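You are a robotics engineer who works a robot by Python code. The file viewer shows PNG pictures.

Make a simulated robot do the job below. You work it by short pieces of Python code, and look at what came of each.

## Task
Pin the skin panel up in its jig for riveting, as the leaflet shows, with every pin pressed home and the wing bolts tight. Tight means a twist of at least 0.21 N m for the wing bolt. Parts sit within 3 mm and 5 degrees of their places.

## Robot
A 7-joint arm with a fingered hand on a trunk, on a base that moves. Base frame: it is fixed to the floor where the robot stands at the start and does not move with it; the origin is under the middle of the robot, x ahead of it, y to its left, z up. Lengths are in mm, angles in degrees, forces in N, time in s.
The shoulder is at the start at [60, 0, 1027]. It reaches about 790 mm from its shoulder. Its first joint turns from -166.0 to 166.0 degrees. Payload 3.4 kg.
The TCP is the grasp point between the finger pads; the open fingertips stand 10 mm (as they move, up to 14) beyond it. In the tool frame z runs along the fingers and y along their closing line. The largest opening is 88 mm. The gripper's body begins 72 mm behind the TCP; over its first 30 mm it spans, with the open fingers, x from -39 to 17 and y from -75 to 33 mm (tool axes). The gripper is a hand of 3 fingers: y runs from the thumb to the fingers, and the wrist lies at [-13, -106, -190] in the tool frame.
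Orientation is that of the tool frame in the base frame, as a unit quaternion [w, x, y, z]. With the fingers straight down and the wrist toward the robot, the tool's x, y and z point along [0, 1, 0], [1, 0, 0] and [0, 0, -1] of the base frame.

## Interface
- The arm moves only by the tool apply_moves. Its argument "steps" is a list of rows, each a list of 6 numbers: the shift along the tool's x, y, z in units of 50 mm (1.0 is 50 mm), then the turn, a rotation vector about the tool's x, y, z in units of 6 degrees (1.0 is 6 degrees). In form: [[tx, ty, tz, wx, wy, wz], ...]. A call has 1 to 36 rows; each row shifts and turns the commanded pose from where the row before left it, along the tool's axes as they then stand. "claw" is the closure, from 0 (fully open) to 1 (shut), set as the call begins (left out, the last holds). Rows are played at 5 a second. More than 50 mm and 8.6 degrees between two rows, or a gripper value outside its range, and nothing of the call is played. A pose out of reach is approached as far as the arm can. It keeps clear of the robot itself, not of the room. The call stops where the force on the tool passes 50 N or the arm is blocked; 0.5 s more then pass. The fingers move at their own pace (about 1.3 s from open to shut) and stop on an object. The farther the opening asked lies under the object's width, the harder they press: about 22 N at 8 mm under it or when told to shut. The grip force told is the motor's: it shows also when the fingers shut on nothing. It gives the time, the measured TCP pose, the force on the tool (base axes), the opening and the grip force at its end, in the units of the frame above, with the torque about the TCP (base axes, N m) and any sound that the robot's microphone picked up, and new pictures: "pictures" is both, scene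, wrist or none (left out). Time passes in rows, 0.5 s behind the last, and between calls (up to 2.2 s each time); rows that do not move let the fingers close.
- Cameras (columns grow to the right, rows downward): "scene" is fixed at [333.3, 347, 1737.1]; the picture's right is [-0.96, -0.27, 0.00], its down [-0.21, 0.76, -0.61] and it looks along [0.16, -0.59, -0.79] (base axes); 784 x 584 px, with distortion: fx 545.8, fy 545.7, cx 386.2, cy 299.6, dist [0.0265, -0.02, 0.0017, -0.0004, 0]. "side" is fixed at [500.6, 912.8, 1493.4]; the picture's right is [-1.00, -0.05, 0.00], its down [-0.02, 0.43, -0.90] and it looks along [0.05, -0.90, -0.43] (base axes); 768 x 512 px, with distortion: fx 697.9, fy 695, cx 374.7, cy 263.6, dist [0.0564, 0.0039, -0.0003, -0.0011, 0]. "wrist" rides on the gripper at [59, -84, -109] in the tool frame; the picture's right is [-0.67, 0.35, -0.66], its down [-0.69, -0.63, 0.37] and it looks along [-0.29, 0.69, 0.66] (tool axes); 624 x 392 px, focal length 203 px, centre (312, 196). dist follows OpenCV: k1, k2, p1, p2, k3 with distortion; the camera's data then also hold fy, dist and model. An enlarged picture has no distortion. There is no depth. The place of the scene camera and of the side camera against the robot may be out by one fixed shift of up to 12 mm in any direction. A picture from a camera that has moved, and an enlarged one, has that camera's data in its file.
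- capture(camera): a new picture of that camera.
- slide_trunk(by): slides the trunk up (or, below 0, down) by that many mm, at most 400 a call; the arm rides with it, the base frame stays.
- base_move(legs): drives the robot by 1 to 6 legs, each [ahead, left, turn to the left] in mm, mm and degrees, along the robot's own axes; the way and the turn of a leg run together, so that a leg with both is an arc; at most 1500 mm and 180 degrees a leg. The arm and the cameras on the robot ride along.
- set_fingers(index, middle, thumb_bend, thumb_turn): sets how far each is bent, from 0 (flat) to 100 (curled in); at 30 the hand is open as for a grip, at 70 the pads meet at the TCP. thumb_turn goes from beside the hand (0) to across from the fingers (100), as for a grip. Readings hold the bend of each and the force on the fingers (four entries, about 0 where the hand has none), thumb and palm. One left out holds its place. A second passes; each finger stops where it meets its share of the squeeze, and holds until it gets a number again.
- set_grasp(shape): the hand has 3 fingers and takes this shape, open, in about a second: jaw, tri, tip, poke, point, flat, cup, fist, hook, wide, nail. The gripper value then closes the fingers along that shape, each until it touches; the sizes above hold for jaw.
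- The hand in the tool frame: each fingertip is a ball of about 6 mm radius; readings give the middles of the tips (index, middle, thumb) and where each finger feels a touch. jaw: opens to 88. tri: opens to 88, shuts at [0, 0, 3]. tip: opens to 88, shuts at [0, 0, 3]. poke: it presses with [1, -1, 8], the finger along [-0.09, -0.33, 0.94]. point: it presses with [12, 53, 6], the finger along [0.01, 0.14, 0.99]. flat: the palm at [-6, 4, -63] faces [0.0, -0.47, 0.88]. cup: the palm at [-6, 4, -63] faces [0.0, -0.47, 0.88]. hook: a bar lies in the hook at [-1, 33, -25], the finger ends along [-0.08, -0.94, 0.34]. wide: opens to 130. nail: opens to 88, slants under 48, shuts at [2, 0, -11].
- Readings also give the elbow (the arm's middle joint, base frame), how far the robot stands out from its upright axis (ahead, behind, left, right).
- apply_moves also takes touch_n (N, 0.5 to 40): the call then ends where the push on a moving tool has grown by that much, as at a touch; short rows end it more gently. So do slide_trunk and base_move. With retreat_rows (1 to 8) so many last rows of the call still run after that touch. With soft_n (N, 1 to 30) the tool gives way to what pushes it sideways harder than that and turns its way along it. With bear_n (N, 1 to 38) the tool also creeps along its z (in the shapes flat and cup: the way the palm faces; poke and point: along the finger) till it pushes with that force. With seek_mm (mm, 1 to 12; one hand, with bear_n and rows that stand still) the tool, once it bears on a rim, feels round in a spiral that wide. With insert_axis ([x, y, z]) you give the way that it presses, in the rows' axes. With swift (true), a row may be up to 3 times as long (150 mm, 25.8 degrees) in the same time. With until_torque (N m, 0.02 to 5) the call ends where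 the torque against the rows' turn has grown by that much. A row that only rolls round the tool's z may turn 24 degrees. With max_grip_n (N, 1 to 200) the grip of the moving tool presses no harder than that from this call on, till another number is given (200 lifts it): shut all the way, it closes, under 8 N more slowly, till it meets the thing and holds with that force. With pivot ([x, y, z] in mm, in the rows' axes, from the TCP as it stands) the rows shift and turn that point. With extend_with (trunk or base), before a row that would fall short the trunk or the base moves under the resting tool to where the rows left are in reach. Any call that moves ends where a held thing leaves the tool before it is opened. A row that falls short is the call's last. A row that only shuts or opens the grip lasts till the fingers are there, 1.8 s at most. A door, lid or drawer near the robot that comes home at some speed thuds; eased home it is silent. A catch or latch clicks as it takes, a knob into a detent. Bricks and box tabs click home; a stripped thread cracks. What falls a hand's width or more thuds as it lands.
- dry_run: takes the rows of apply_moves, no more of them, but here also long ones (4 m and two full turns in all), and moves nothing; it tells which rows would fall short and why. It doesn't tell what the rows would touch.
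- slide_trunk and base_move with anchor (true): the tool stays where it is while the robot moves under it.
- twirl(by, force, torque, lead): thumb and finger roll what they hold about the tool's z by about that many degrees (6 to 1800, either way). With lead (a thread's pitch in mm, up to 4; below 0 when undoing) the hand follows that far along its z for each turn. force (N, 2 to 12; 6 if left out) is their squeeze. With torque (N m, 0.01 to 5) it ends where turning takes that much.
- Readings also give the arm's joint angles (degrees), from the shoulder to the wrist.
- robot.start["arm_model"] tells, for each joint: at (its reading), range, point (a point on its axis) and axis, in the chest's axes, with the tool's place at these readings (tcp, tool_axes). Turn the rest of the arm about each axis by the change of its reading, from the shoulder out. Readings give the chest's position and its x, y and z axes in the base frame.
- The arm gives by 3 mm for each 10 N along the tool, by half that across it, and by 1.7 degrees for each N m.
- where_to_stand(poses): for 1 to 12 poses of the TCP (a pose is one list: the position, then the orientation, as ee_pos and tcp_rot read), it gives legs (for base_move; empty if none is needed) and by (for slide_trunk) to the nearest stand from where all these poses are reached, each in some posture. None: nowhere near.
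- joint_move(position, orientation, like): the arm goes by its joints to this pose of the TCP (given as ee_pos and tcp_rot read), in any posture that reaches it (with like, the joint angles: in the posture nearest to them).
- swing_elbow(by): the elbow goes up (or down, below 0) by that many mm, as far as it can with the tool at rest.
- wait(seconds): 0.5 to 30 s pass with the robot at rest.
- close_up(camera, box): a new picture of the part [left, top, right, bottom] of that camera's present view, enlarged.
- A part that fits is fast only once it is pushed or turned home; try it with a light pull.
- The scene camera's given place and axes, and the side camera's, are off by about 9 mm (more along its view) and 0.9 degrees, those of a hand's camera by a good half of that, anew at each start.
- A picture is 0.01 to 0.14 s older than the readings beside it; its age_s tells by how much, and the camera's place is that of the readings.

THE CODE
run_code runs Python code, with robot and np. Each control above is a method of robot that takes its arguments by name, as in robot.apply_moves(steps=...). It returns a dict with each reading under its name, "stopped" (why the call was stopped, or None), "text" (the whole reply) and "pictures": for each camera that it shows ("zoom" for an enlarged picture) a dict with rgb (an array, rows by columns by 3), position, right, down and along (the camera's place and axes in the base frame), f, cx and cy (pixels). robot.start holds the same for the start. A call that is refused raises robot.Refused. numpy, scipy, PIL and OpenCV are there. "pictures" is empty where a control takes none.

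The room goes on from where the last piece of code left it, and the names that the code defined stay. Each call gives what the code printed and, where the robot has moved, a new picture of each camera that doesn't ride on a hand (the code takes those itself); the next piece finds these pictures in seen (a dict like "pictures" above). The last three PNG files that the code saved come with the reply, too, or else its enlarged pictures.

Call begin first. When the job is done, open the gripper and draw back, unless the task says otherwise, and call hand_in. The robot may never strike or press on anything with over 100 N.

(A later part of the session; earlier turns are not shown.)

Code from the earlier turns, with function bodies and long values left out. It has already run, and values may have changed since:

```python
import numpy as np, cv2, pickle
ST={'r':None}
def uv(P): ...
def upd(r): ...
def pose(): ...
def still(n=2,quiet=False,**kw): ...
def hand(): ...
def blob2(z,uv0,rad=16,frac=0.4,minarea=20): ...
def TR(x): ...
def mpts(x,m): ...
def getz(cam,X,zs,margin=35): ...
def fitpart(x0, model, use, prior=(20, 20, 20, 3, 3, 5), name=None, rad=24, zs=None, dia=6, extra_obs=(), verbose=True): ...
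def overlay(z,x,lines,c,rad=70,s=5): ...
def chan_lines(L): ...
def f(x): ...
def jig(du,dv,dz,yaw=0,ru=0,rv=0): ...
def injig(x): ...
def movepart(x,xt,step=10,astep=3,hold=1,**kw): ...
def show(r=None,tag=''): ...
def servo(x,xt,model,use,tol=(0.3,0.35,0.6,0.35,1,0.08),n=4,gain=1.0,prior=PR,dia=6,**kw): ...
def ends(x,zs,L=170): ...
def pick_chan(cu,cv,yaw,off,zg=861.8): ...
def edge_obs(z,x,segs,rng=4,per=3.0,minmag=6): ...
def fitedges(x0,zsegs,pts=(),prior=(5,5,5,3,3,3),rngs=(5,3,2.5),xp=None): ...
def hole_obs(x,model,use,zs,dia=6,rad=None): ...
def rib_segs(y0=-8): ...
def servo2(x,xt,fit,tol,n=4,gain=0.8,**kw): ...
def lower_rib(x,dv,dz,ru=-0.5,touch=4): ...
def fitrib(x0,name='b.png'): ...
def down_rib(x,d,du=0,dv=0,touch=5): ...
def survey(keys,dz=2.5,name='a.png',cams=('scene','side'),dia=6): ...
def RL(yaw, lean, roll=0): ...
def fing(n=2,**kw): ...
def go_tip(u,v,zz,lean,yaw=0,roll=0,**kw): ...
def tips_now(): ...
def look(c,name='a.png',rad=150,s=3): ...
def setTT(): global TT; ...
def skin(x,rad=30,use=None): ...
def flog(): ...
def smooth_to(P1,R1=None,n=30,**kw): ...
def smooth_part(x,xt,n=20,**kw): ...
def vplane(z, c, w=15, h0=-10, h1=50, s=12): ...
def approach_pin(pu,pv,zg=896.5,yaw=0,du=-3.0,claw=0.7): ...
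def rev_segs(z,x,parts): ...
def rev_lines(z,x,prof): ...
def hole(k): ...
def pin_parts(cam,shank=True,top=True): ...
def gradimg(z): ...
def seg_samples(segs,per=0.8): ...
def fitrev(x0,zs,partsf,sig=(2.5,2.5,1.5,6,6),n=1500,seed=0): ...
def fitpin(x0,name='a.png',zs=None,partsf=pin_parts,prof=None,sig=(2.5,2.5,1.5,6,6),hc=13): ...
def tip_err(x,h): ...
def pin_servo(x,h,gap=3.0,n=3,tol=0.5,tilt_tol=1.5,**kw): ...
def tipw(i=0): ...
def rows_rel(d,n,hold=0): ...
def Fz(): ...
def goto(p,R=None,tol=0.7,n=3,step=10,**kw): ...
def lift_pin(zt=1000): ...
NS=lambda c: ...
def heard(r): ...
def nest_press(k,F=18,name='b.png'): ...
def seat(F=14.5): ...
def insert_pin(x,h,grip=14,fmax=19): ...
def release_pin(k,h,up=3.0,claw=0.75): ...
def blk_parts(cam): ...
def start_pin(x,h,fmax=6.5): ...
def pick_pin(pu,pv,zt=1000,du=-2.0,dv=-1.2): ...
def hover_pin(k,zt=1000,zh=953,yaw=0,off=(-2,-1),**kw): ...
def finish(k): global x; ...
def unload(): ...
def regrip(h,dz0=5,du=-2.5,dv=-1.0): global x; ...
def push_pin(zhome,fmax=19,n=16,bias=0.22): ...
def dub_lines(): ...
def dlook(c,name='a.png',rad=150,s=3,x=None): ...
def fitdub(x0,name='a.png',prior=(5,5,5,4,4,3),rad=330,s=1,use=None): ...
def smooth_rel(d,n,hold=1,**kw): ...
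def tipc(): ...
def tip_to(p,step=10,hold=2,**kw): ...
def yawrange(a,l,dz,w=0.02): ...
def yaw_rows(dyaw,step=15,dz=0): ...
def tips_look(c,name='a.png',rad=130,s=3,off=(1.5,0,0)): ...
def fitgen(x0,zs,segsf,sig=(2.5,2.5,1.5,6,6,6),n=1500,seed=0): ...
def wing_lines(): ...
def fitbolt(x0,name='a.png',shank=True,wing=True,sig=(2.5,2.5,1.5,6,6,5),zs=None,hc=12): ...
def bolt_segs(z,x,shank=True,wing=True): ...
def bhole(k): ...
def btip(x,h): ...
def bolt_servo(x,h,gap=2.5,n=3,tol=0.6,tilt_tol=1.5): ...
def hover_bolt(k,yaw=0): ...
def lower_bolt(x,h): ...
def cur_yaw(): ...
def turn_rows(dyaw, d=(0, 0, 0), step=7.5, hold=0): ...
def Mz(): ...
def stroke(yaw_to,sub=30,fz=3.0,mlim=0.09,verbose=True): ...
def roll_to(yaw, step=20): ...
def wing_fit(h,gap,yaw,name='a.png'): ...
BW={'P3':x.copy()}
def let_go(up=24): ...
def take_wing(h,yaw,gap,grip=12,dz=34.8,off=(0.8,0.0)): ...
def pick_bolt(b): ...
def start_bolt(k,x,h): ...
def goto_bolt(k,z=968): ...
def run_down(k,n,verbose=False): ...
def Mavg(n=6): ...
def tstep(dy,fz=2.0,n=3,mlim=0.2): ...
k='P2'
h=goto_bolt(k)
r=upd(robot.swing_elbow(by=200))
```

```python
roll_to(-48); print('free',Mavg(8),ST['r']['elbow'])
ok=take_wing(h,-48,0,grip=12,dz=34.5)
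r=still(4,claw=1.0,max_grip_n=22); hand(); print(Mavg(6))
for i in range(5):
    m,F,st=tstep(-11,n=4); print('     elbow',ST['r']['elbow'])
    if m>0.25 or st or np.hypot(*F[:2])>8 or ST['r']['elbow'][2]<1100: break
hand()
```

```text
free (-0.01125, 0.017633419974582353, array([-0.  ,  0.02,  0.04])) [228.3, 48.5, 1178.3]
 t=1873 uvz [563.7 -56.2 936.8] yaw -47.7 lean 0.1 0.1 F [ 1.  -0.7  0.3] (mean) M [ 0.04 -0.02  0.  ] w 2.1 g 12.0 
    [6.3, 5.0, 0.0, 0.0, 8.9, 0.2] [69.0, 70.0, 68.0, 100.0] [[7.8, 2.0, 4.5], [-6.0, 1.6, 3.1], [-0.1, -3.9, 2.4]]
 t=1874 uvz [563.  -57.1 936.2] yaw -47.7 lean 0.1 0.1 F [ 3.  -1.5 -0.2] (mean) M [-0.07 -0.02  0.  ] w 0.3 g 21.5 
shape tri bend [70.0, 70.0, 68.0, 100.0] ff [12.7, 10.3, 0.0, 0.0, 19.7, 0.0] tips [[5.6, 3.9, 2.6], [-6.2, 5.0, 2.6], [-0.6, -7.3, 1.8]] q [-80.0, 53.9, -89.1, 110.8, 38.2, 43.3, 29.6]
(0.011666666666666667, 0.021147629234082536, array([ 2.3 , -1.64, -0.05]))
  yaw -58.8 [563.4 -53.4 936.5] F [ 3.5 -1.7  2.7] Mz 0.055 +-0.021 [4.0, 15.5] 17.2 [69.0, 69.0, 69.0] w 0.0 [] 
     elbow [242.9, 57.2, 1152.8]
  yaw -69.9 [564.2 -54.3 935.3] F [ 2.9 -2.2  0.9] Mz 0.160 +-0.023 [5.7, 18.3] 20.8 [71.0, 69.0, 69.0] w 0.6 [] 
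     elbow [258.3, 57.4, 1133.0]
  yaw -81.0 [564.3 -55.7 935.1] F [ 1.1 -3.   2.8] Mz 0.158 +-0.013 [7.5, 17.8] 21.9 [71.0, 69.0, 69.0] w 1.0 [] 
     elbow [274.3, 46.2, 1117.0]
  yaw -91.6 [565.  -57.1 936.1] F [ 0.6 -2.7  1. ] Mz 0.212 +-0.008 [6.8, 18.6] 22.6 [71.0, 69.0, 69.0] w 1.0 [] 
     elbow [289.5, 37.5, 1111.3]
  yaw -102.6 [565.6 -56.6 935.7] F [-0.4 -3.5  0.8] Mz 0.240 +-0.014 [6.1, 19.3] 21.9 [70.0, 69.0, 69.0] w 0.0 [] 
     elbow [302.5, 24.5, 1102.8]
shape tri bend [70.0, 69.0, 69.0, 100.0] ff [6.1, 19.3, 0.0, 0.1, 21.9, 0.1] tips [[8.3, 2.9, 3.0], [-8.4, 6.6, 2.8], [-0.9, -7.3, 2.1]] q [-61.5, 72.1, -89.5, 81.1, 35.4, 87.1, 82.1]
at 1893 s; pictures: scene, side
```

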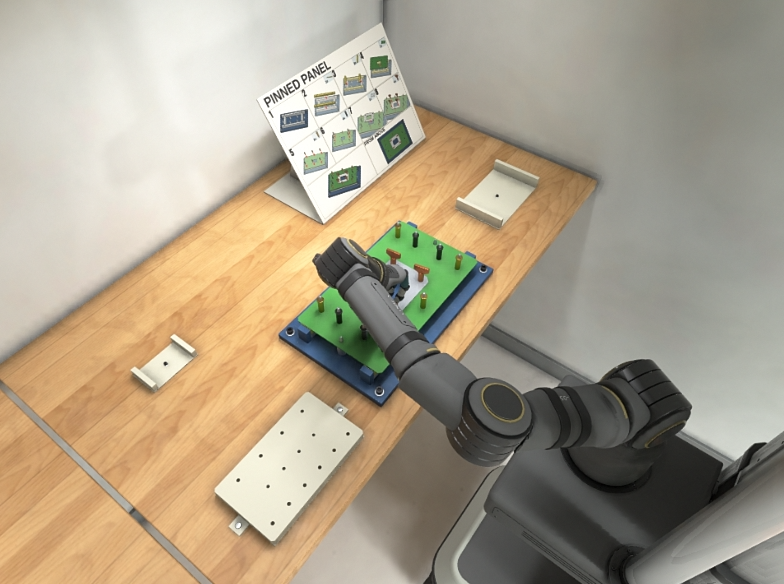

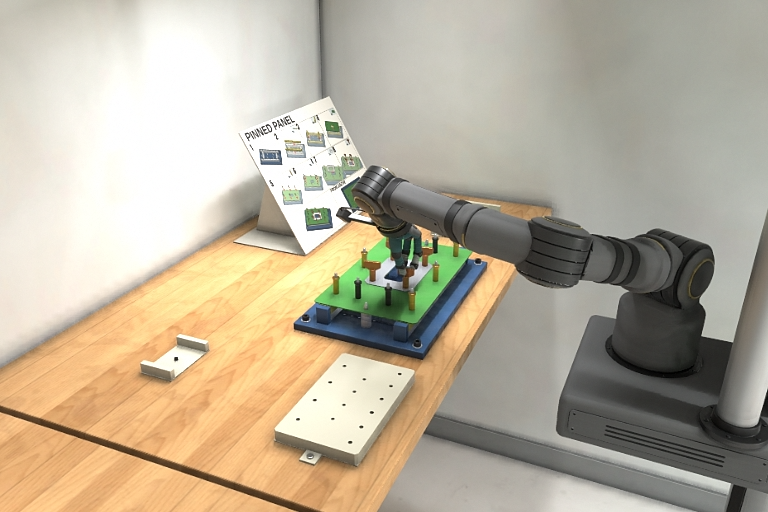

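```python
print(Mavg(8))
for i in range(2):
    m,F,st=tstep(-7,n=8)
    if m>0.275 or st or np.hypot(*F[:2])>8: break
hand(); print(ST['r'].get('touch'))
def ease_off():
    upd(robot.apply_moves(steps=turn_rows(10,(0,0,0.3),step=4,hold=1)))
    let_go(); roll_to(0)
yw=cur_yaw(); ease_off()
BW['P2']=wing_fit(h,-0.4,yw+20,name='b.png')
```

```text
(0.22375, 0.017275343701356572, array([-0.65, -3.6 ,  0.8 ]))
  yaw -110.1 [563.9 -56.8 934.2] F [-1.7 -1.8  2.7] Mz 0.172 +-0.025 [6.9, 17.0] 21.9 [71.0, 70.0, 68.0] w 0.5 [] 
  yaw -116.4 [563.6 -56.7 934.3] F [-0.1 -3.1  2.8] Mz 0.263 +-0.018 [4.9, 20.2] 22.0 [70.0, 69.0, 69.0] w 0.3 [] 
shape tri bend [70.0, 69.0, 69.0, 100.0] ff [4.9, 20.2, 0.0, 0.0, 22.0, 0.1] tips [[6.6, 4.5, 2.6], [-6.9, 6.7, 2.9], [0.2, -7.0, 2.4]] q [-54.8, 74.8, -89.7, 72.6, 38.2, 98.3, 93.0]
[[6.0, -2.0, 2.7], [-8.7, 5.7, 3.1], [1.7, -4.5, 1.0]]
[563.16 -55.12 900.66   0.01   0.45 -95.96] score 2.34 gap -0.36
at 1913 s; pictures: scene, side, b.png
```

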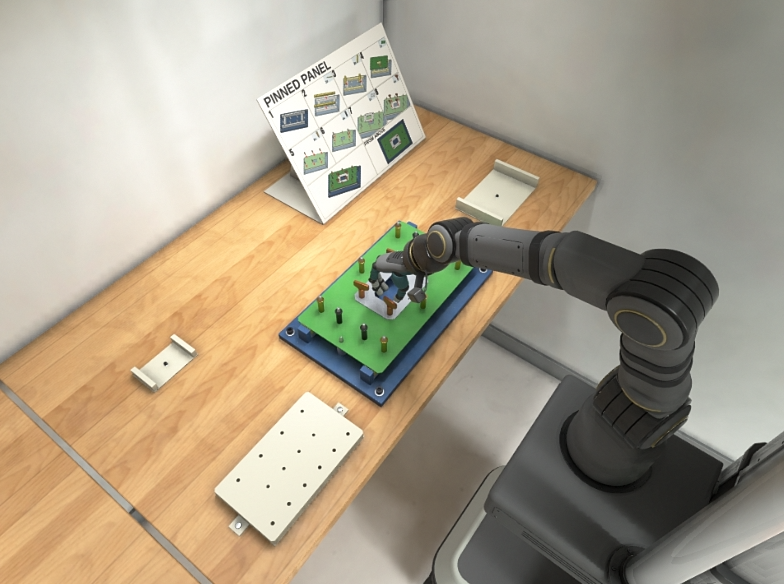

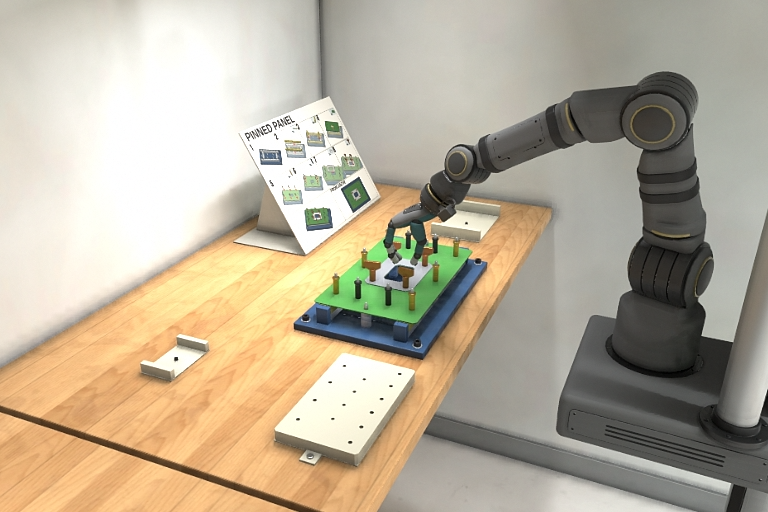

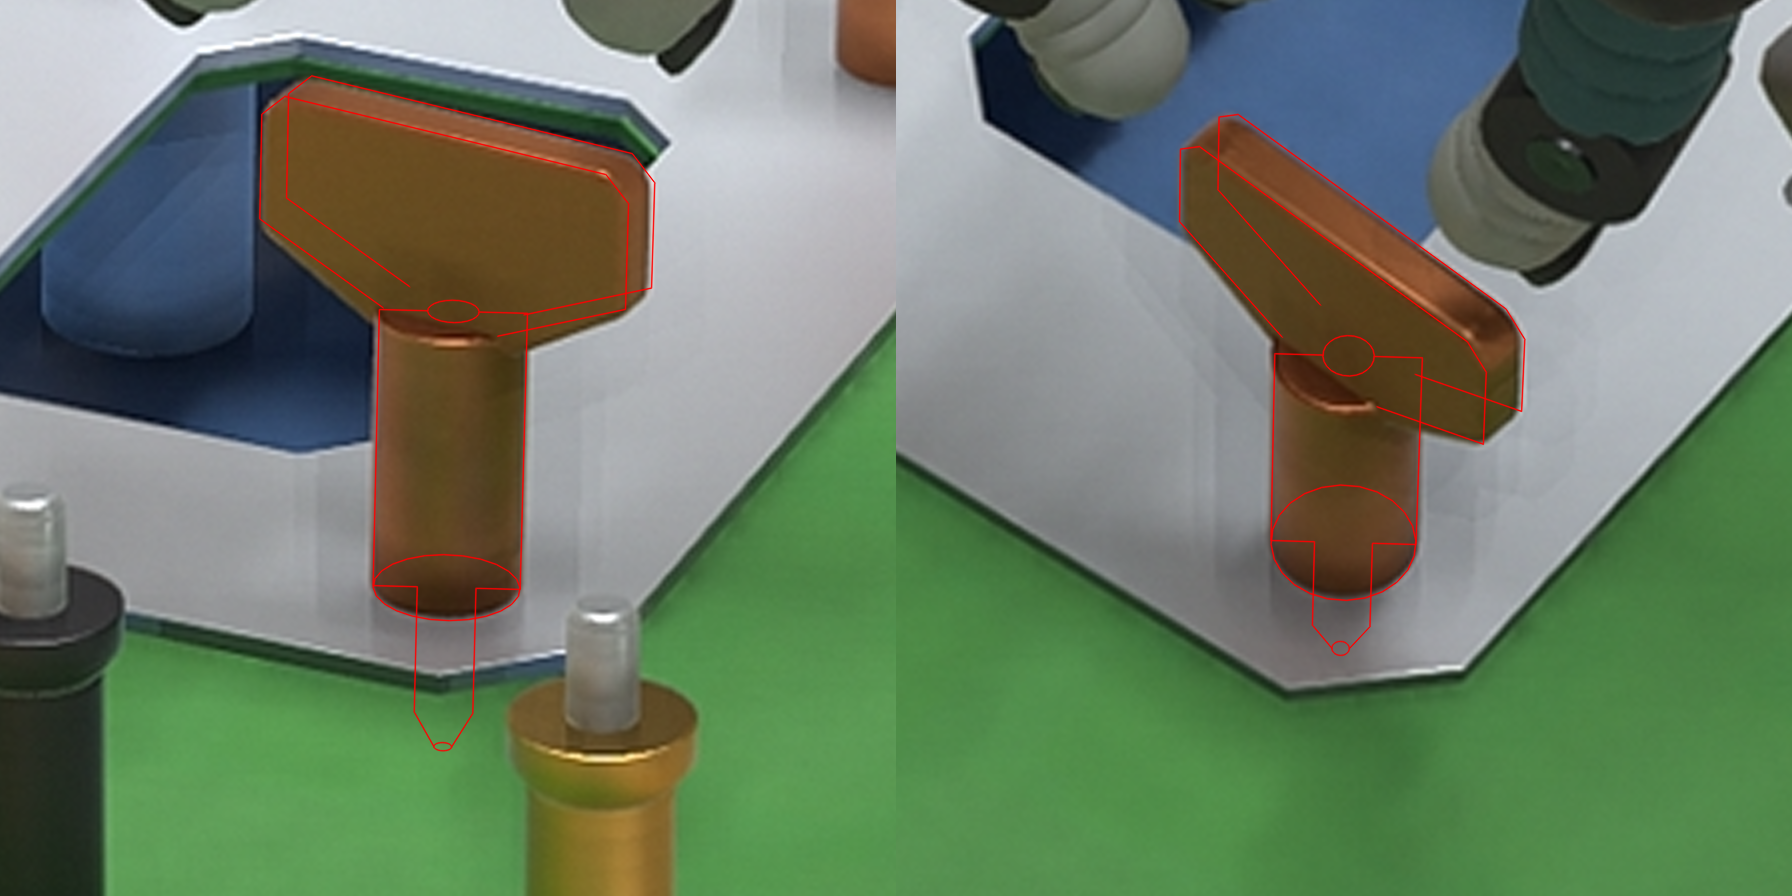

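```python
TQ={}
def tighten(k,target=0.285,ymin=-112):
    h=goto_bolt(k); wy=BW[k][5]
    y0=(wy+75)%180-75      # -75..105
    if not take_wing(h,y0,0,grip=12,dz=34.5): print('no grip'); return None
    r=still(4,claw=1.0,max_grip_n=22,quiet=True); m0=Mavg(3)[0]; m=0; best=0
    while cur_yaw()>ymin+3:
        dy=-20 if best<0.07 else (-12 if best<0.19 else -6)
        if y0-cur_yaw()<15: dy=max(dy,-9)
        dy=max(dy,ymin-cur_yaw())
        m,F,st=tstep(dy,n=3 if best<0.19 else 6)
        if m>target-0.015:
            m2=Mavg(6)[0]; m=(m+m2)/2; print('     again %.3f'%m2)
        best=max(best,m)
        ff=ST['r']['finger forces']
        if m>target or st or np.hypot(*F[:2])>9 or ff[4]<10 or best-m>0.13: break
    yw=cur_yaw(); hand(); print(ST['r'].get('touch'))
    ease_off()
    BW[k]=wing_fit(h,-0.3,yw+(20 if best>0.15 else 8),name='b.png'); TQ[k]=max(TQ.get(k,0),best)
    print(k,'best %.3f'%best,'hand end yaw %.0f'%yw)
    return best
tighten('P2')
```

```text
t=1921 uvz [562.3 -54.6 935.1] yaw 84.0 lean -0.4 0.2 F [ 0.  -0.1  0.1] (mean) M [ 0.01 -0.01  0.03] w 2.0 g 11.6 
    [3.4, 5.8, 0.0, 0.0, 11.3, 0.0] [70.0, 70.0, 68.0, 100.0] [[7.3, 0.9, 2.3], [-6.0, 1.1, 3.1], [0.4, -4.4, 2.3]]
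  yaw 75.5 [561.2 -55.  936.1] F [ 0.  -1.1  0.1] Mz 0.093 +-0.025 [4.3, 15.0] 20.3 [71.0, 70.0, 68.0] w 1.1 [] 
  yaw 66.5 [561.5 -54.5 936.1] F [ 0.5  0.  -0. ] Mz 0.170 +-0.016 [1.9, 19.0] 20.4 [71.0, 70.0, 68.0] w 0.8 [] 
  yaw 54.6 [561.5 -54.2 936.2] F [-0.9  1.1  0.1] Mz 0.270 +-0.029 [1.1, 22.3] 22.7 [71.0, 68.0, 68.0] w 1.2 [] 
     again 0.275
  yaw 48.6 [561.  -54.9 935.1] F [ 1.5 -1.6  0.6] Mz 0.270 +-0.015 [1.5, 22.6] 25.6 [71.0, 67.0, 69.0] w 1.3 [] 
     again 0.282
  yaw 42.9 [561.4 -55.1 935. ] F [-0.5  0.3  2.7] Mz 0.262 +-0.017 [1.7, 23.8] 25.3 [71.0, 67.0, 69.0] w 1.4 [] 
  yaw 36.6 [561.6 -55.2 934.9] F [-1.   0.8  2.8] Mz 0.327 +-0.012 [1.7, 23.7] 25.2 [71.0, 67.0, 69.0] w 1.4 [] 
     again 0.315
shape tri bend [71.0, 67.0, 69.0, 100.0] ff [1.7, 23.7, 0.0, 0.1, 25.2, 0.0] tips [[7.0, 3.8, 1.3], [-6.1, 8.5, 3.9], [-1.5, -5.7, 3.0]] q [-36.1, 18.4, -50.2, 111.5, 62.5, 46.7, -88.0]
[[4.7, -1.6, 1.4], [-8.4, 6.3, 4.5], [-0.4, -3.7, 1.9]]
[563.14 -55.11 900.64   0.09  -0.36  64.81] score 2.26 gap -0.38
P2 best 0.321 hand end yaw 37
at 1958 s; pictures: scene, side, b.png
```

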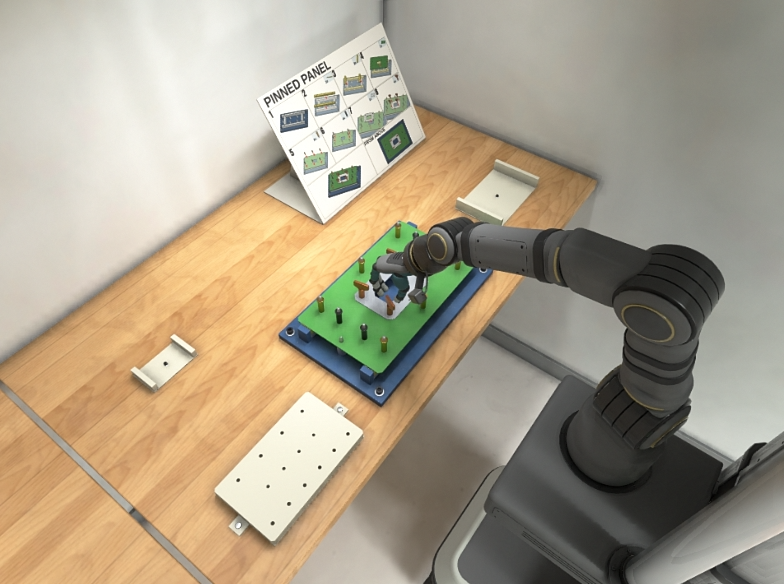

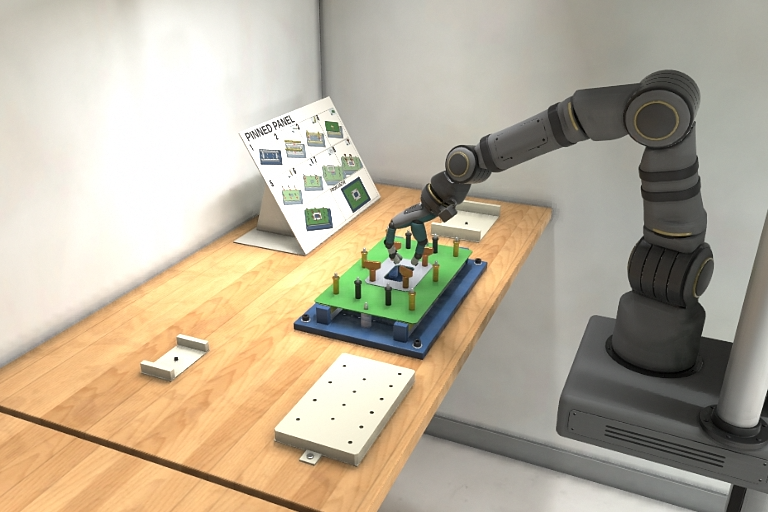

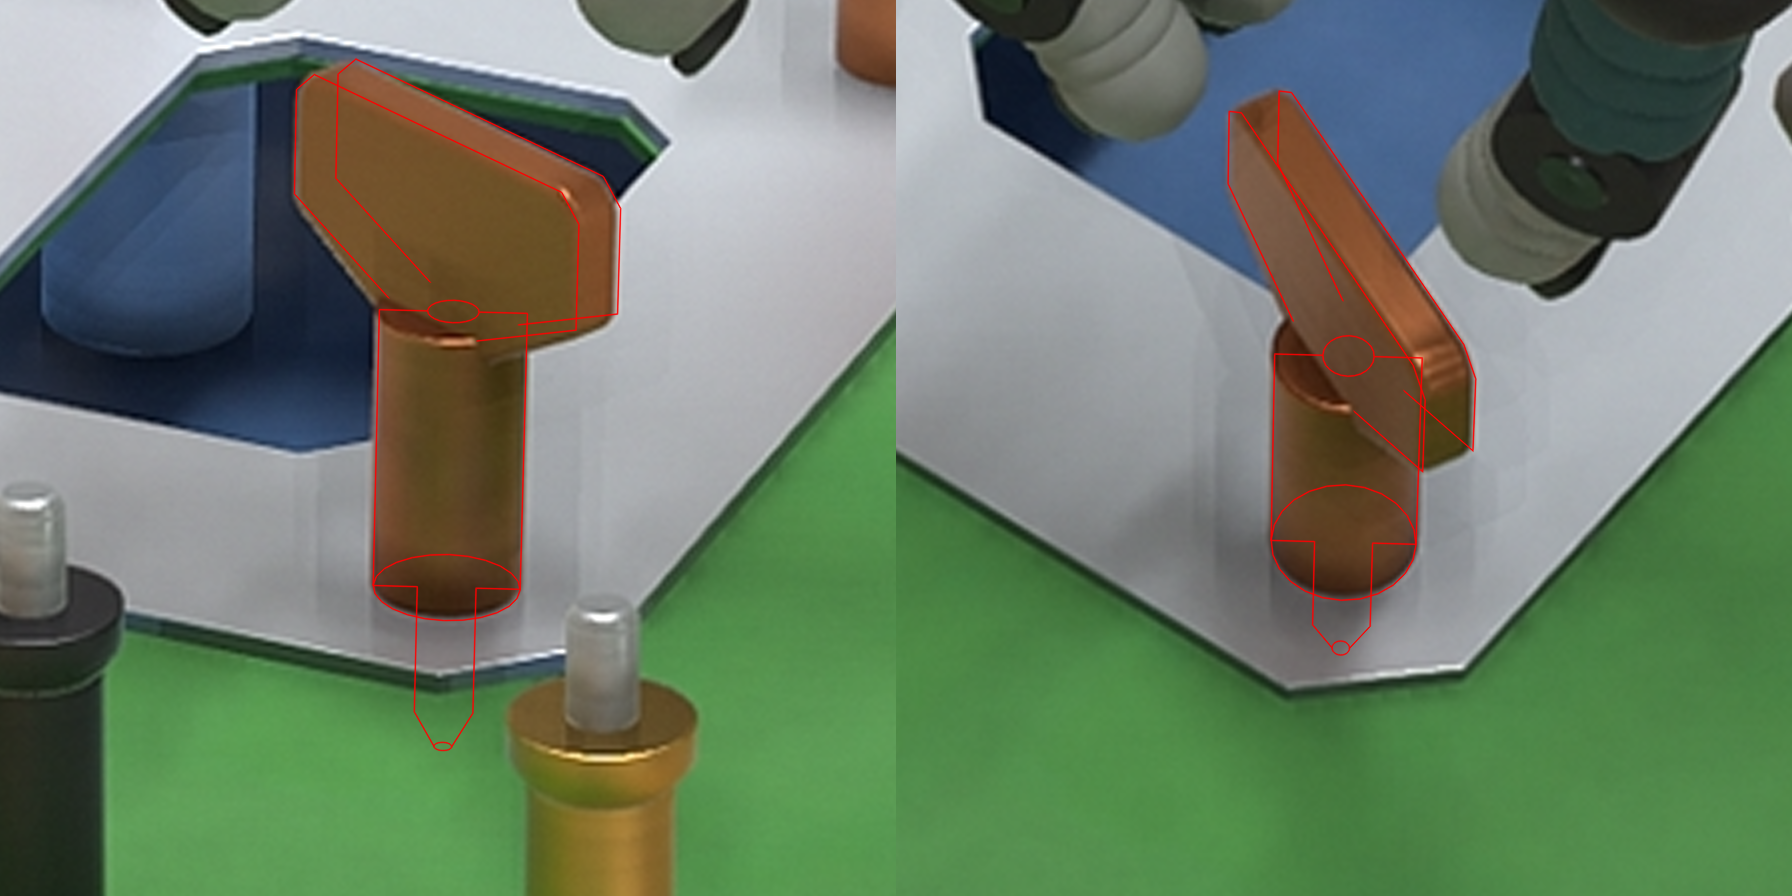

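```python
b=tighten('P3',target=0.28,ymin=-100)
```

```text
t=1969 uvz [ 631.4 -158.7  935.6] yaw 96.6 lean 0.1 0.1 F [0.7 1.2 0.3] (mean) M [ 0.05 -0.02 -0.01] w 1.2 g 11.9 
    [5.2, 7.2, 0.0, 0.1, 10.4, 0.1] [70.0, 70.0, 68.0, 100.0] [[7.2, 0.5, 3.8], [-6.9, 0.8, 3.4], [0.5, -4.0, 2.1]]
  yaw 87.8 [ 631.8 -159.1  935.6] F [-1.4 -0.3  0.2] Mz 0.020 +-0.016 [8.6, 13.8] 21.2 [71.0, 71.0, 68.0] w 1.9 [] 
  yaw 78.7 [ 631.5 -158.7  935.5] F [-0.4 -0.4  1. ] Mz 0.037 +-0.026 [7.7, 15.2] 21.0 [71.0, 71.0, 67.0] w 2.0 [] 
  yaw 58.7 [ 631.4 -159.2  934.6] F [-0.6  0.5  0.9] Mz 0.000 +-0.028 [5.0, 16.0] 19.4 [71.0, 70.0, 67.0] w 1.6 [] 
  yaw 39.0 [ 631.5 -159.5  934.5] F [ 0.4 -1.7  1.1] Mz 0.007 +-0.017 [6.9, 12.4] 20.0 [71.0, 70.0, 67.0] w 2.0 [] 
  yaw 18.9 [ 631.2 -160.4  935. ] F [ 2.1 -2.9  1.4] Mz 0.060 +-0.014 [7.9, 12.6] 18.8 [71.0, 71.0, 68.0] w 1.5 [] 
  yaw -1.4 [ 632.5 -160.6  935.1] F [ 0.8 -4.   0.7] Mz -0.023 +-0.024 [10.4, 11.5] 21.1 [70.0, 71.0, 68.0] w 0.1 [] 
  yaw -21.6 [ 629.7 -161.3  934.6] F [ 1.1 -4.9  1.1] Mz -0.007 +-0.017 [9.4, 17.0] 20.7 [71.0, 70.0, 68.0] w 0.1 [] 
  yaw -41.3 [ 631.6 -161.7  935. ] F [-1.  -2.8  0.2] Mz 0.027 +-0.009 [9.8, 12.7] 21.8 [71.0, 70.0, 67.0] w 0.8 [] 
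  yaw -61.5 [ 629.6 -161.5  934.6] F [-4.9 -1.6  2. ] Mz 0.000 +-0.029 [12.0, 13.7] 21.9 [70.0, 71.0, 68.0] w 0.6 [] 
  yaw -81.1 [ 630.7 -161.6  934.7] F [1.1 0.1 3.1] Mz 0.023 +-0.009 [7.6, 17.8] 19.4 [71.0, 71.0, 68.0] w 1.6 [] 
  yaw -100.5 [ 629.9 -160.4  934.2] F [-1.5 -1.8  2.6] Mz 0.013 +-0.019 [8.4, 18.4] 21.0 [71.0, 71.0, 68.0] w 1.2 [] 
shape tri bend [71.0, 71.0, 68.0, 100.0] ff [8.4, 18.4, 0.0, 0.0, 21.0, 0.0] tips [[4.6, 4.6, 3.5], [-6.2, 4.1, 3.3], [-1.0, -6.7, 2.0]] q [-36.8, 74.4, -86.6, 61.5, 38.5, 85.2, 74.7]
[[4.8, 0.6, 3.3], [-4.3, 1.9, 4.0], [-1.1, -4.6, 2.4]]
[ 631.68 -159.14  900.69   -0.09    0.63  -92.32] score 2.08 gap -0.35
P3 best 0.060 hand end yaw -100
at 2012 s; pictures: scene, side, b.png
```

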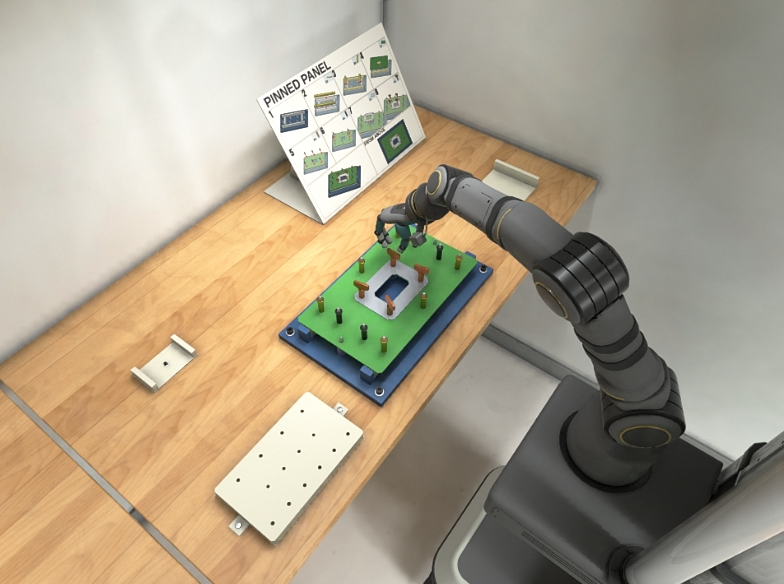

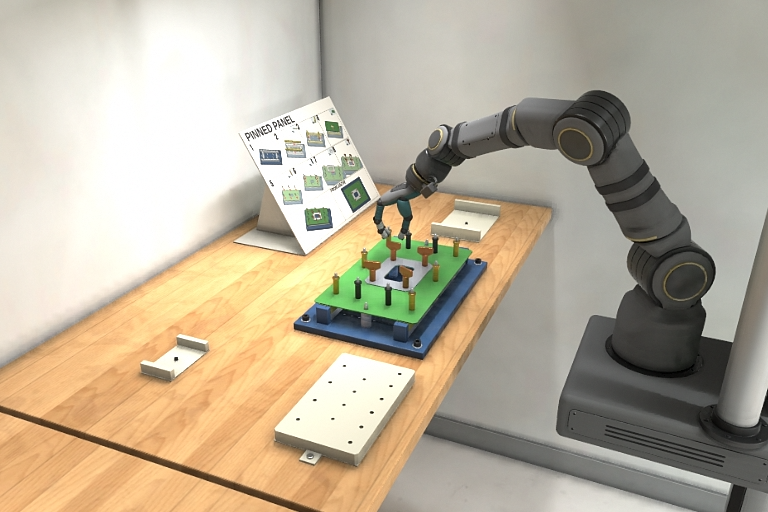

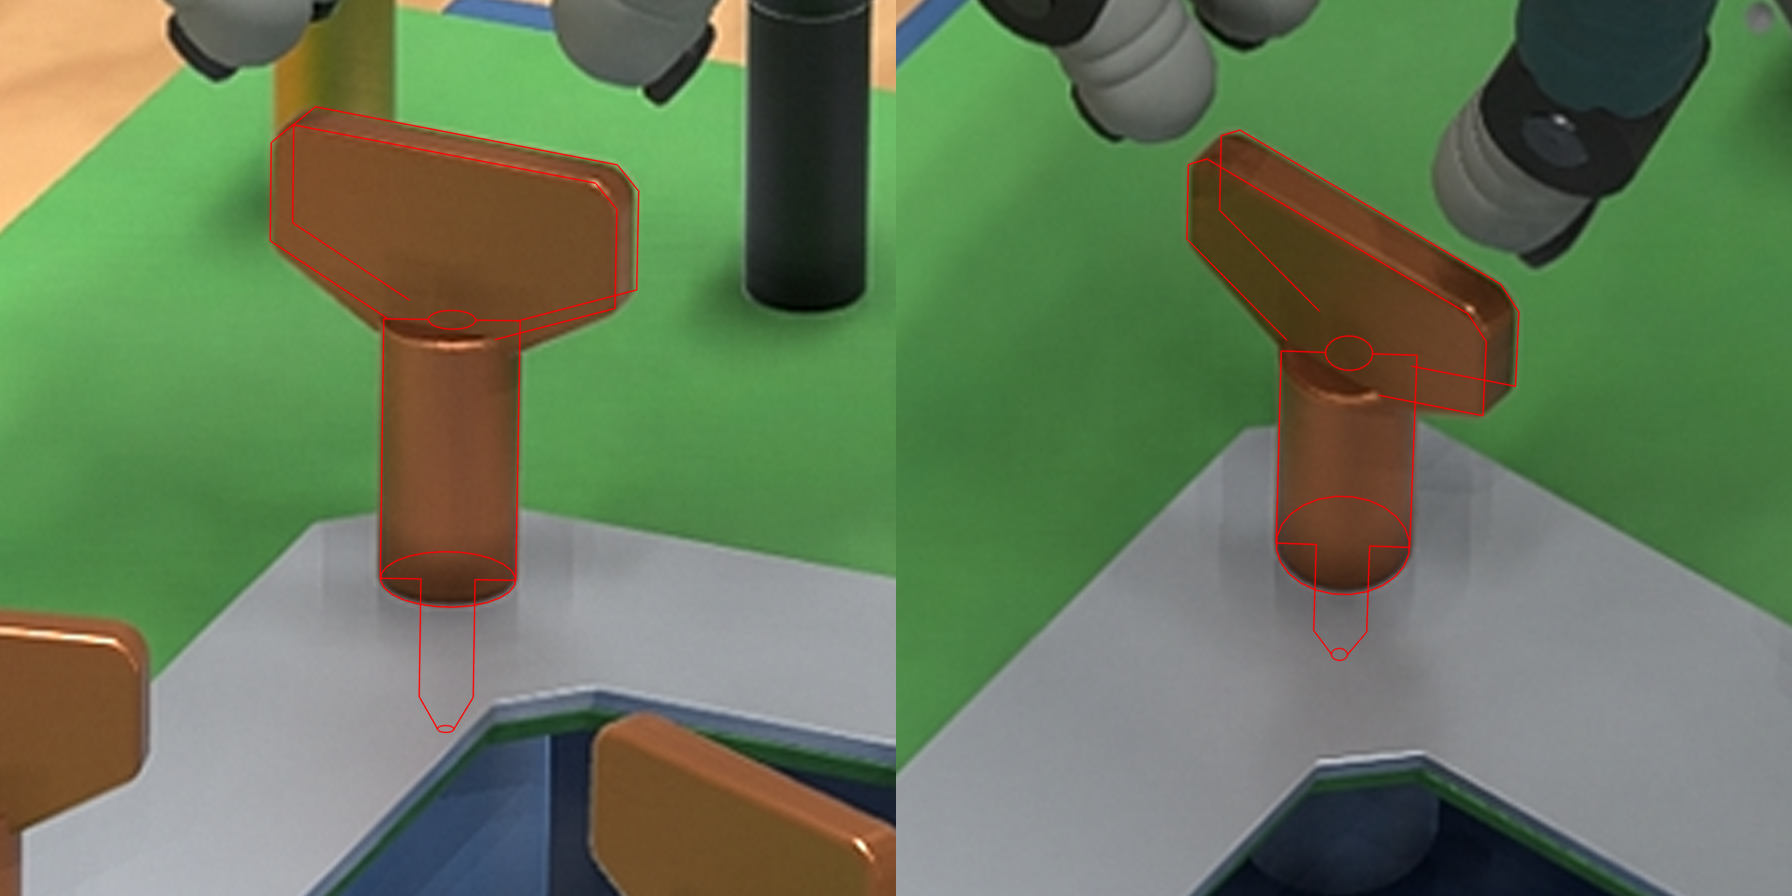

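```python
b=tighten('P3',target=0.28,ymin=-105)
```

```text
t=2019 uvz [ 631.8 -159.3  936. ] yaw 87.9 lean 0.2 0.2 F [0.2 1.4 0.3] (mean) M [ 0.01  0.   -0.01] w 0.5 g 12.2 
    [7.2, 6.0, 0.0, 0.0, 9.9, 0.1] [69.0, 70.0, 68.0, 100.0] [[8.5, 0.4, 3.1], [-5.7, 0.7, 2.8], [0.2, -4.2, 2.7]]
  yaw 78.9 [ 630.9 -158.   935.4] F [-0.6 -0.1  0.6] Mz 0.040 +-0.008 [9.8, 11.1] 21.3 [70.0, 70.0, 67.0] w 0.4 [] 
  yaw 70.0 [ 630.9 -158.1  935.4] F [-3.1  1.2  0.1] Mz 0.033 +-0.025 [10.3, 10.5] 20.7 [70.0, 71.0, 68.0] w 0.7 [] 
  yaw 50.0 [ 630.9 -157.9  935.3] F [-1.6  1.7  0.2] Mz 0.023 +-0.012 [9.9, 11.2] 20.7 [70.0, 70.0, 68.0] w 0.6 [] 
  yaw 30.0 [ 631.  -157.7  935.2] F [2.8 0.5 1.2] Mz 0.037 +-0.041 [10.1, 12.5] 20.2 [71.0, 70.0, 68.0] w 0.6 [] 
  yaw 10.2 [ 631.5 -157.9  935.8] F [ 1.2 -0.7  0.8] Mz 0.037 +-0.012 [9.5, 12.0] 20.8 [71.0, 70.0, 68.0] w 0.3 [] 
  yaw -10.4 [ 632.1 -160.5  935.6] F [ 2.5 -3.9  0.4] Mz 0.053 +-0.026 [9.4, 13.6] 20.7 [71.0, 70.0, 68.0] w 0.2 [] 
  yaw -30.0 [ 632.  -161.   935.8] F [ 2.8 -4.2  2.9] Mz 0.073 +-0.005 [10.5, 15.9] 22.4 [71.0, 70.0, 68.0] w 0.2 [] 
  yaw -42.2 [ 631.9 -161.4  935.8] F [-1.1 -2.6  0.5] Mz 0.113 +-0.012 [9.3, 14.1] 23.3 [71.0, 70.0, 67.0] w 0.3 [] 
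  yaw -54.2 [ 631.6 -161.4  935.7] F [-1.8 -3.3  3.2] Mz 0.140 +-0.022 [7.8, 15.4] 22.6 [71.0, 70.0, 67.0] w 0.0 [] 
  yaw -66.2 [ 630.5 -161.2  934.9] F [-1.3 -3.   0.5] Mz 0.147 +-0.019 [7.1, 16.1] 21.6 [71.0, 70.0, 67.0] w 0.0 [] 
  yaw -78.1 [ 629.9 -161.4  934.5] F [-0.4 -2.3  2.6] Mz 0.163 +-0.021 [5.9, 17.5] 21.5 [71.0, 70.0, 67.0] w 0.9 [] 
  yaw -90.0 [ 630.  -161.5  934.5] F [-1.5 -0.6  3. ] Mz 0.213 +-0.012 [4.8, 18.4] 23.1 [71.0, 70.0, 67.0] w 0.6 [] 
  yaw -95.8 [ 629.9 -161.5  934.4] F [-2.2 -0.4  2.9] Mz 0.193 +-0.020 [5.0, 18.5] 23.5 [71.0, 70.0, 67.0] w 0.8 [] 
  yaw -101.7 [ 630.3 -161.7  934.8] F [-1.6  1.7  0.9] Mz 0.185 +-0.011 [4.2, 17.7] 24.2 [71.0, 70.0, 67.0] w 0.8 [] 
  yaw -105.3 [ 629.9 -161.6  934.6] F [0.5 0.4 2.9] Mz 0.190 +-0.013 [4.4, 18.0] 23.0 [71.0, 70.0, 67.0] w 0.8 [] 
shape tri bend [71.0, 70.0, 67.0, 100.0] ff [4.4, 18.0, 0.1, 0.0, 23.0, 0.0] tips [[6.6, 2.9, 3.0], [-7.4, 6.3, 3.3], [0.1, -7.0, 1.9]] q [-34.3, 75.3, -87.2, 57.4, 39.2, 89.6, 79.2]
[[6.4, -1.6, 4.0], [-8.9, 3.7, 2.5], [0.8, -4.1, 1.7]]
[ 631.69 -159.15  900.48   -0.01    0.52  -88.96] score 2.06 gap -0.56
P3 best 0.213 hand end yaw -105
at 2076 s; pictures: scene, side, b.png
```

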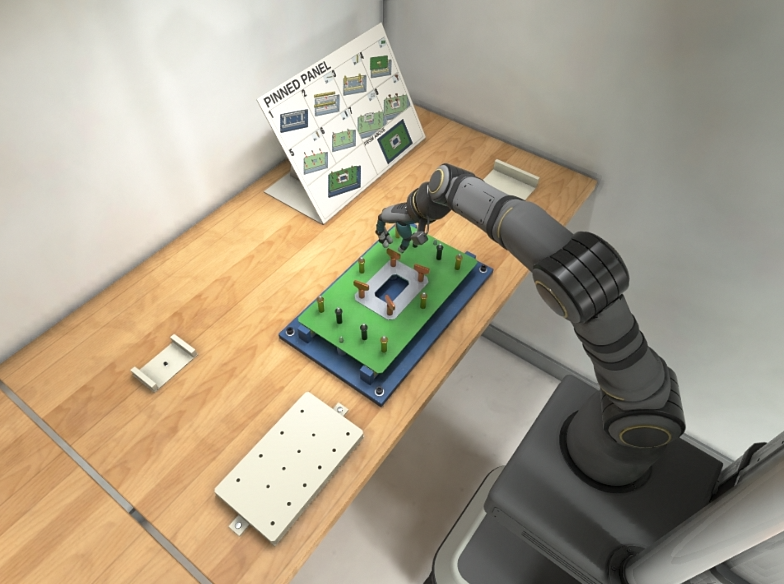

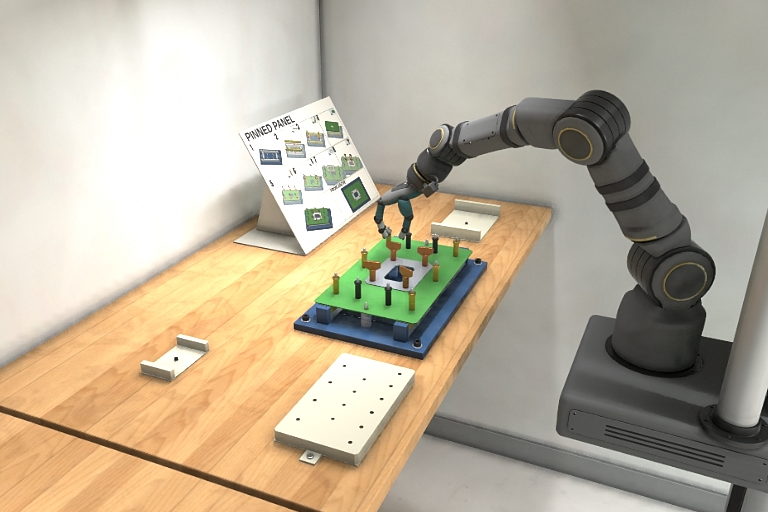

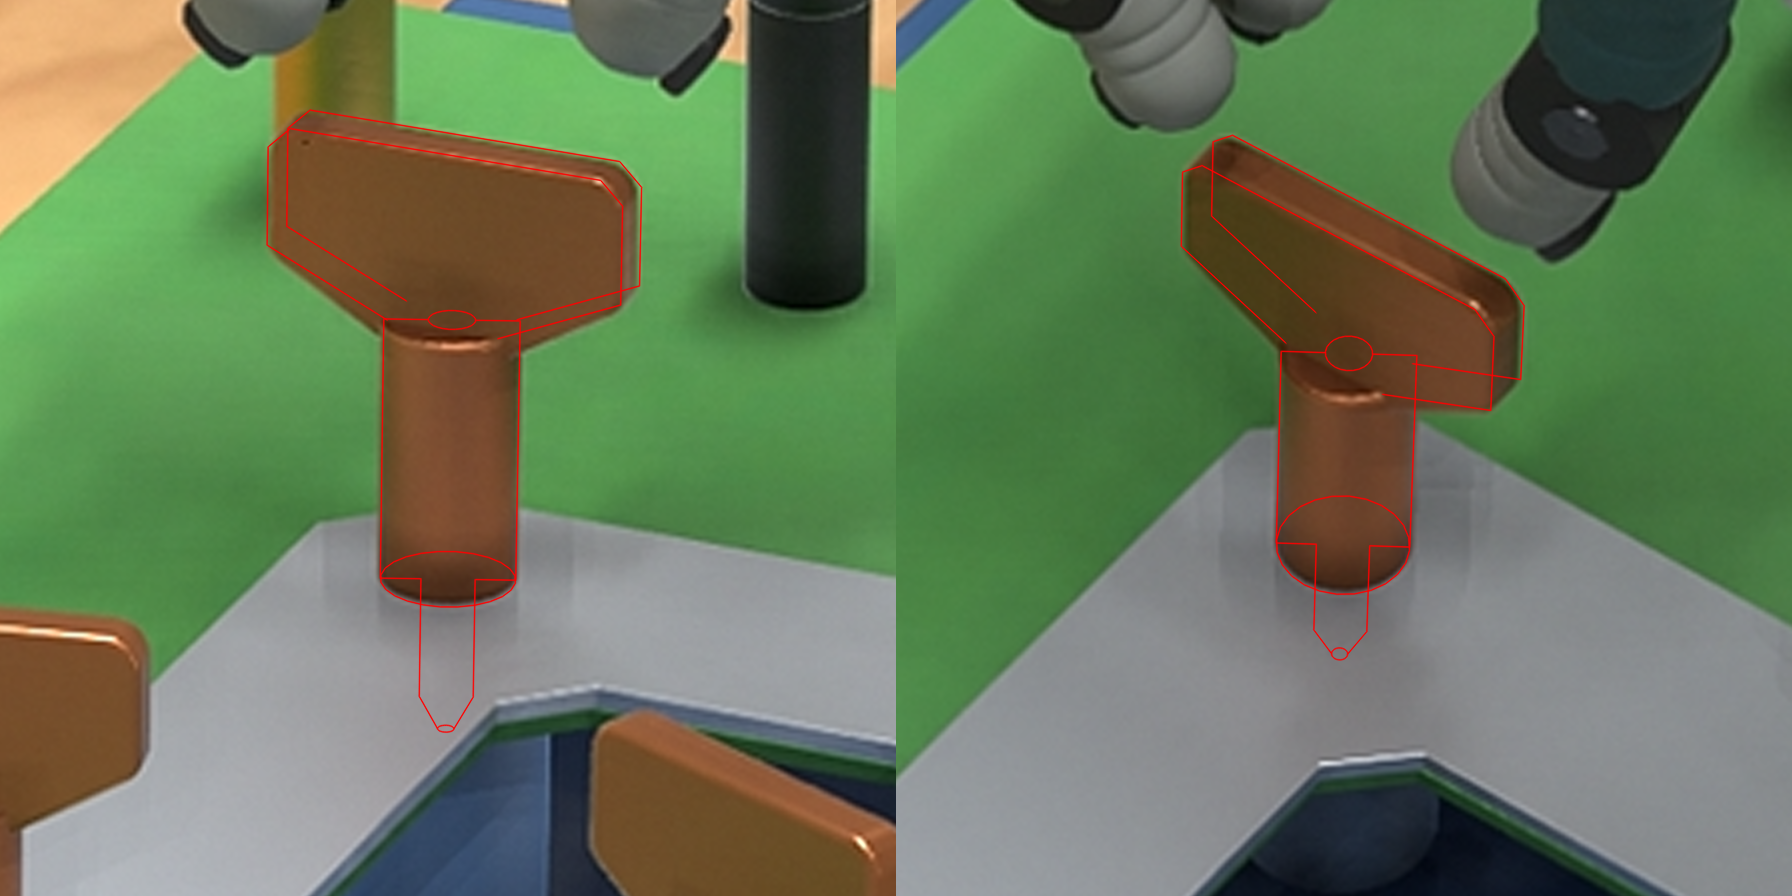

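```python
b=tighten('P3',target=0.28,ymin=-105)
```

```text
t=2083 uvz [ 631.8 -157.9  936. ] yaw 90.8 lean 0.0 0.4 F [0.1 0.9 0.2] (mean) M [ 0.03  0.   -0.03] w 0.2 g 11.7 
    [6.4, 5.6, 0.0, 0.1, 10.4, 0.0] [70.0, 70.0, 68.0, 100.0] [[8.4, -0.5, 2.3], [-6.5, 1.1, 2.4], [0.0, -3.9, 2.0]]
  yaw 81.9 [ 631.3 -158.1  935.1] F [0.6 2.1 0.3] Mz -0.010 +-0.014 [10.8, 13.1] 21.7 [71.0, 70.0, 68.0] w 0.1 [] 
  yaw 73.0 [ 631.5 -159.   934.8] F [0.7 1.6 1.4] Mz 0.117 +-0.021 [10.3, 14.9] 23.4 [71.0, 70.0, 68.0] w 0.1 [] 
  yaw 61.4 [ 631.3 -157.3  935.5] F [1.6 2.3 1. ] Mz 0.197 +-0.024 [8.1, 19.1] 25.4 [71.0, 69.0, 68.0] w 0.1 [] 
  yaw 55.1 [ 632.6 -158.4  934.8] F [1.1 0.1 1.7] Mz 0.227 +-0.038 [5.9, 19.1] 24.9 [71.0, 69.0, 68.0] w 0.1 [] 
  yaw 49.5 [ 632.4 -158.7  934.7] F [ 3.8 -0.6  1.6] Mz 0.257 +-0.015 [4.5, 19.8] 24.0 [71.0, 69.0, 68.0] w 0.1 [] 
  yaw 43.5 [ 632.2 -158.2  935.5] F [ 0.5 -1.4  0.7] Mz 0.253 +-0.026 [4.1, 18.5] 24.2 [71.0, 70.0, 68.0] w 0.1 [] 
  yaw 37.5 [ 632.1 -158.3  935.4] F [ 0.4 -1.4  1. ] Mz 0.228 +-0.027 [4.4, 18.3] 23.8 [71.0, 70.0, 68.0] w 0.1 [] 
  yaw 31.4 [ 632.5 -158.6  935.4] F [-1.7  0.8  0.6] Mz 0.275 +-0.033 [4.0, 20.6] 24.7 [71.0, 69.0, 68.0] w 0.1 [] 
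     again 0.258
  yaw 25.3 [ 632.2 -158.7  935.1] F [-1.3  0.8  2.7] Mz 0.275 +-0.013 [2.4, 22.4] 25.2 [71.0, 69.0, 68.0] w 0.1 [] 
     again 0.277
  yaw 19.4 [ 633.3 -159.1  935.4] F [ 0.5 -1.5  1.6] Mz 0.312 +-0.025 [2.8, 21.9] 25.6 [71.0, 68.0, 68.0] w 0.1 [] 
     again 0.278
shape tri bend [71.0, 68.0, 68.0, 100.0] ff [3.0, 21.3, 0.0, 0.0, 25.2, 0.0] tips [[6.9, 1.2, 2.9], [-7.0, 6.0, 4.4], [-0.8, -8.0, 2.4]] q [-15.0, 32.2, -42.3, 92.6, 64.4, 48.0, -77.2]
[[4.6, -2.2, 3.1], [-8.1, 4.9, 4.2], [1.6, -4.8, 2.0]]
[ 631.79 -159.32  900.25    0.02   -0.36   47.43] score 1.99 gap -0.79
P3 best 0.295 hand end yaw 19
at 2136 s; pictures: scene, side, b.png
```

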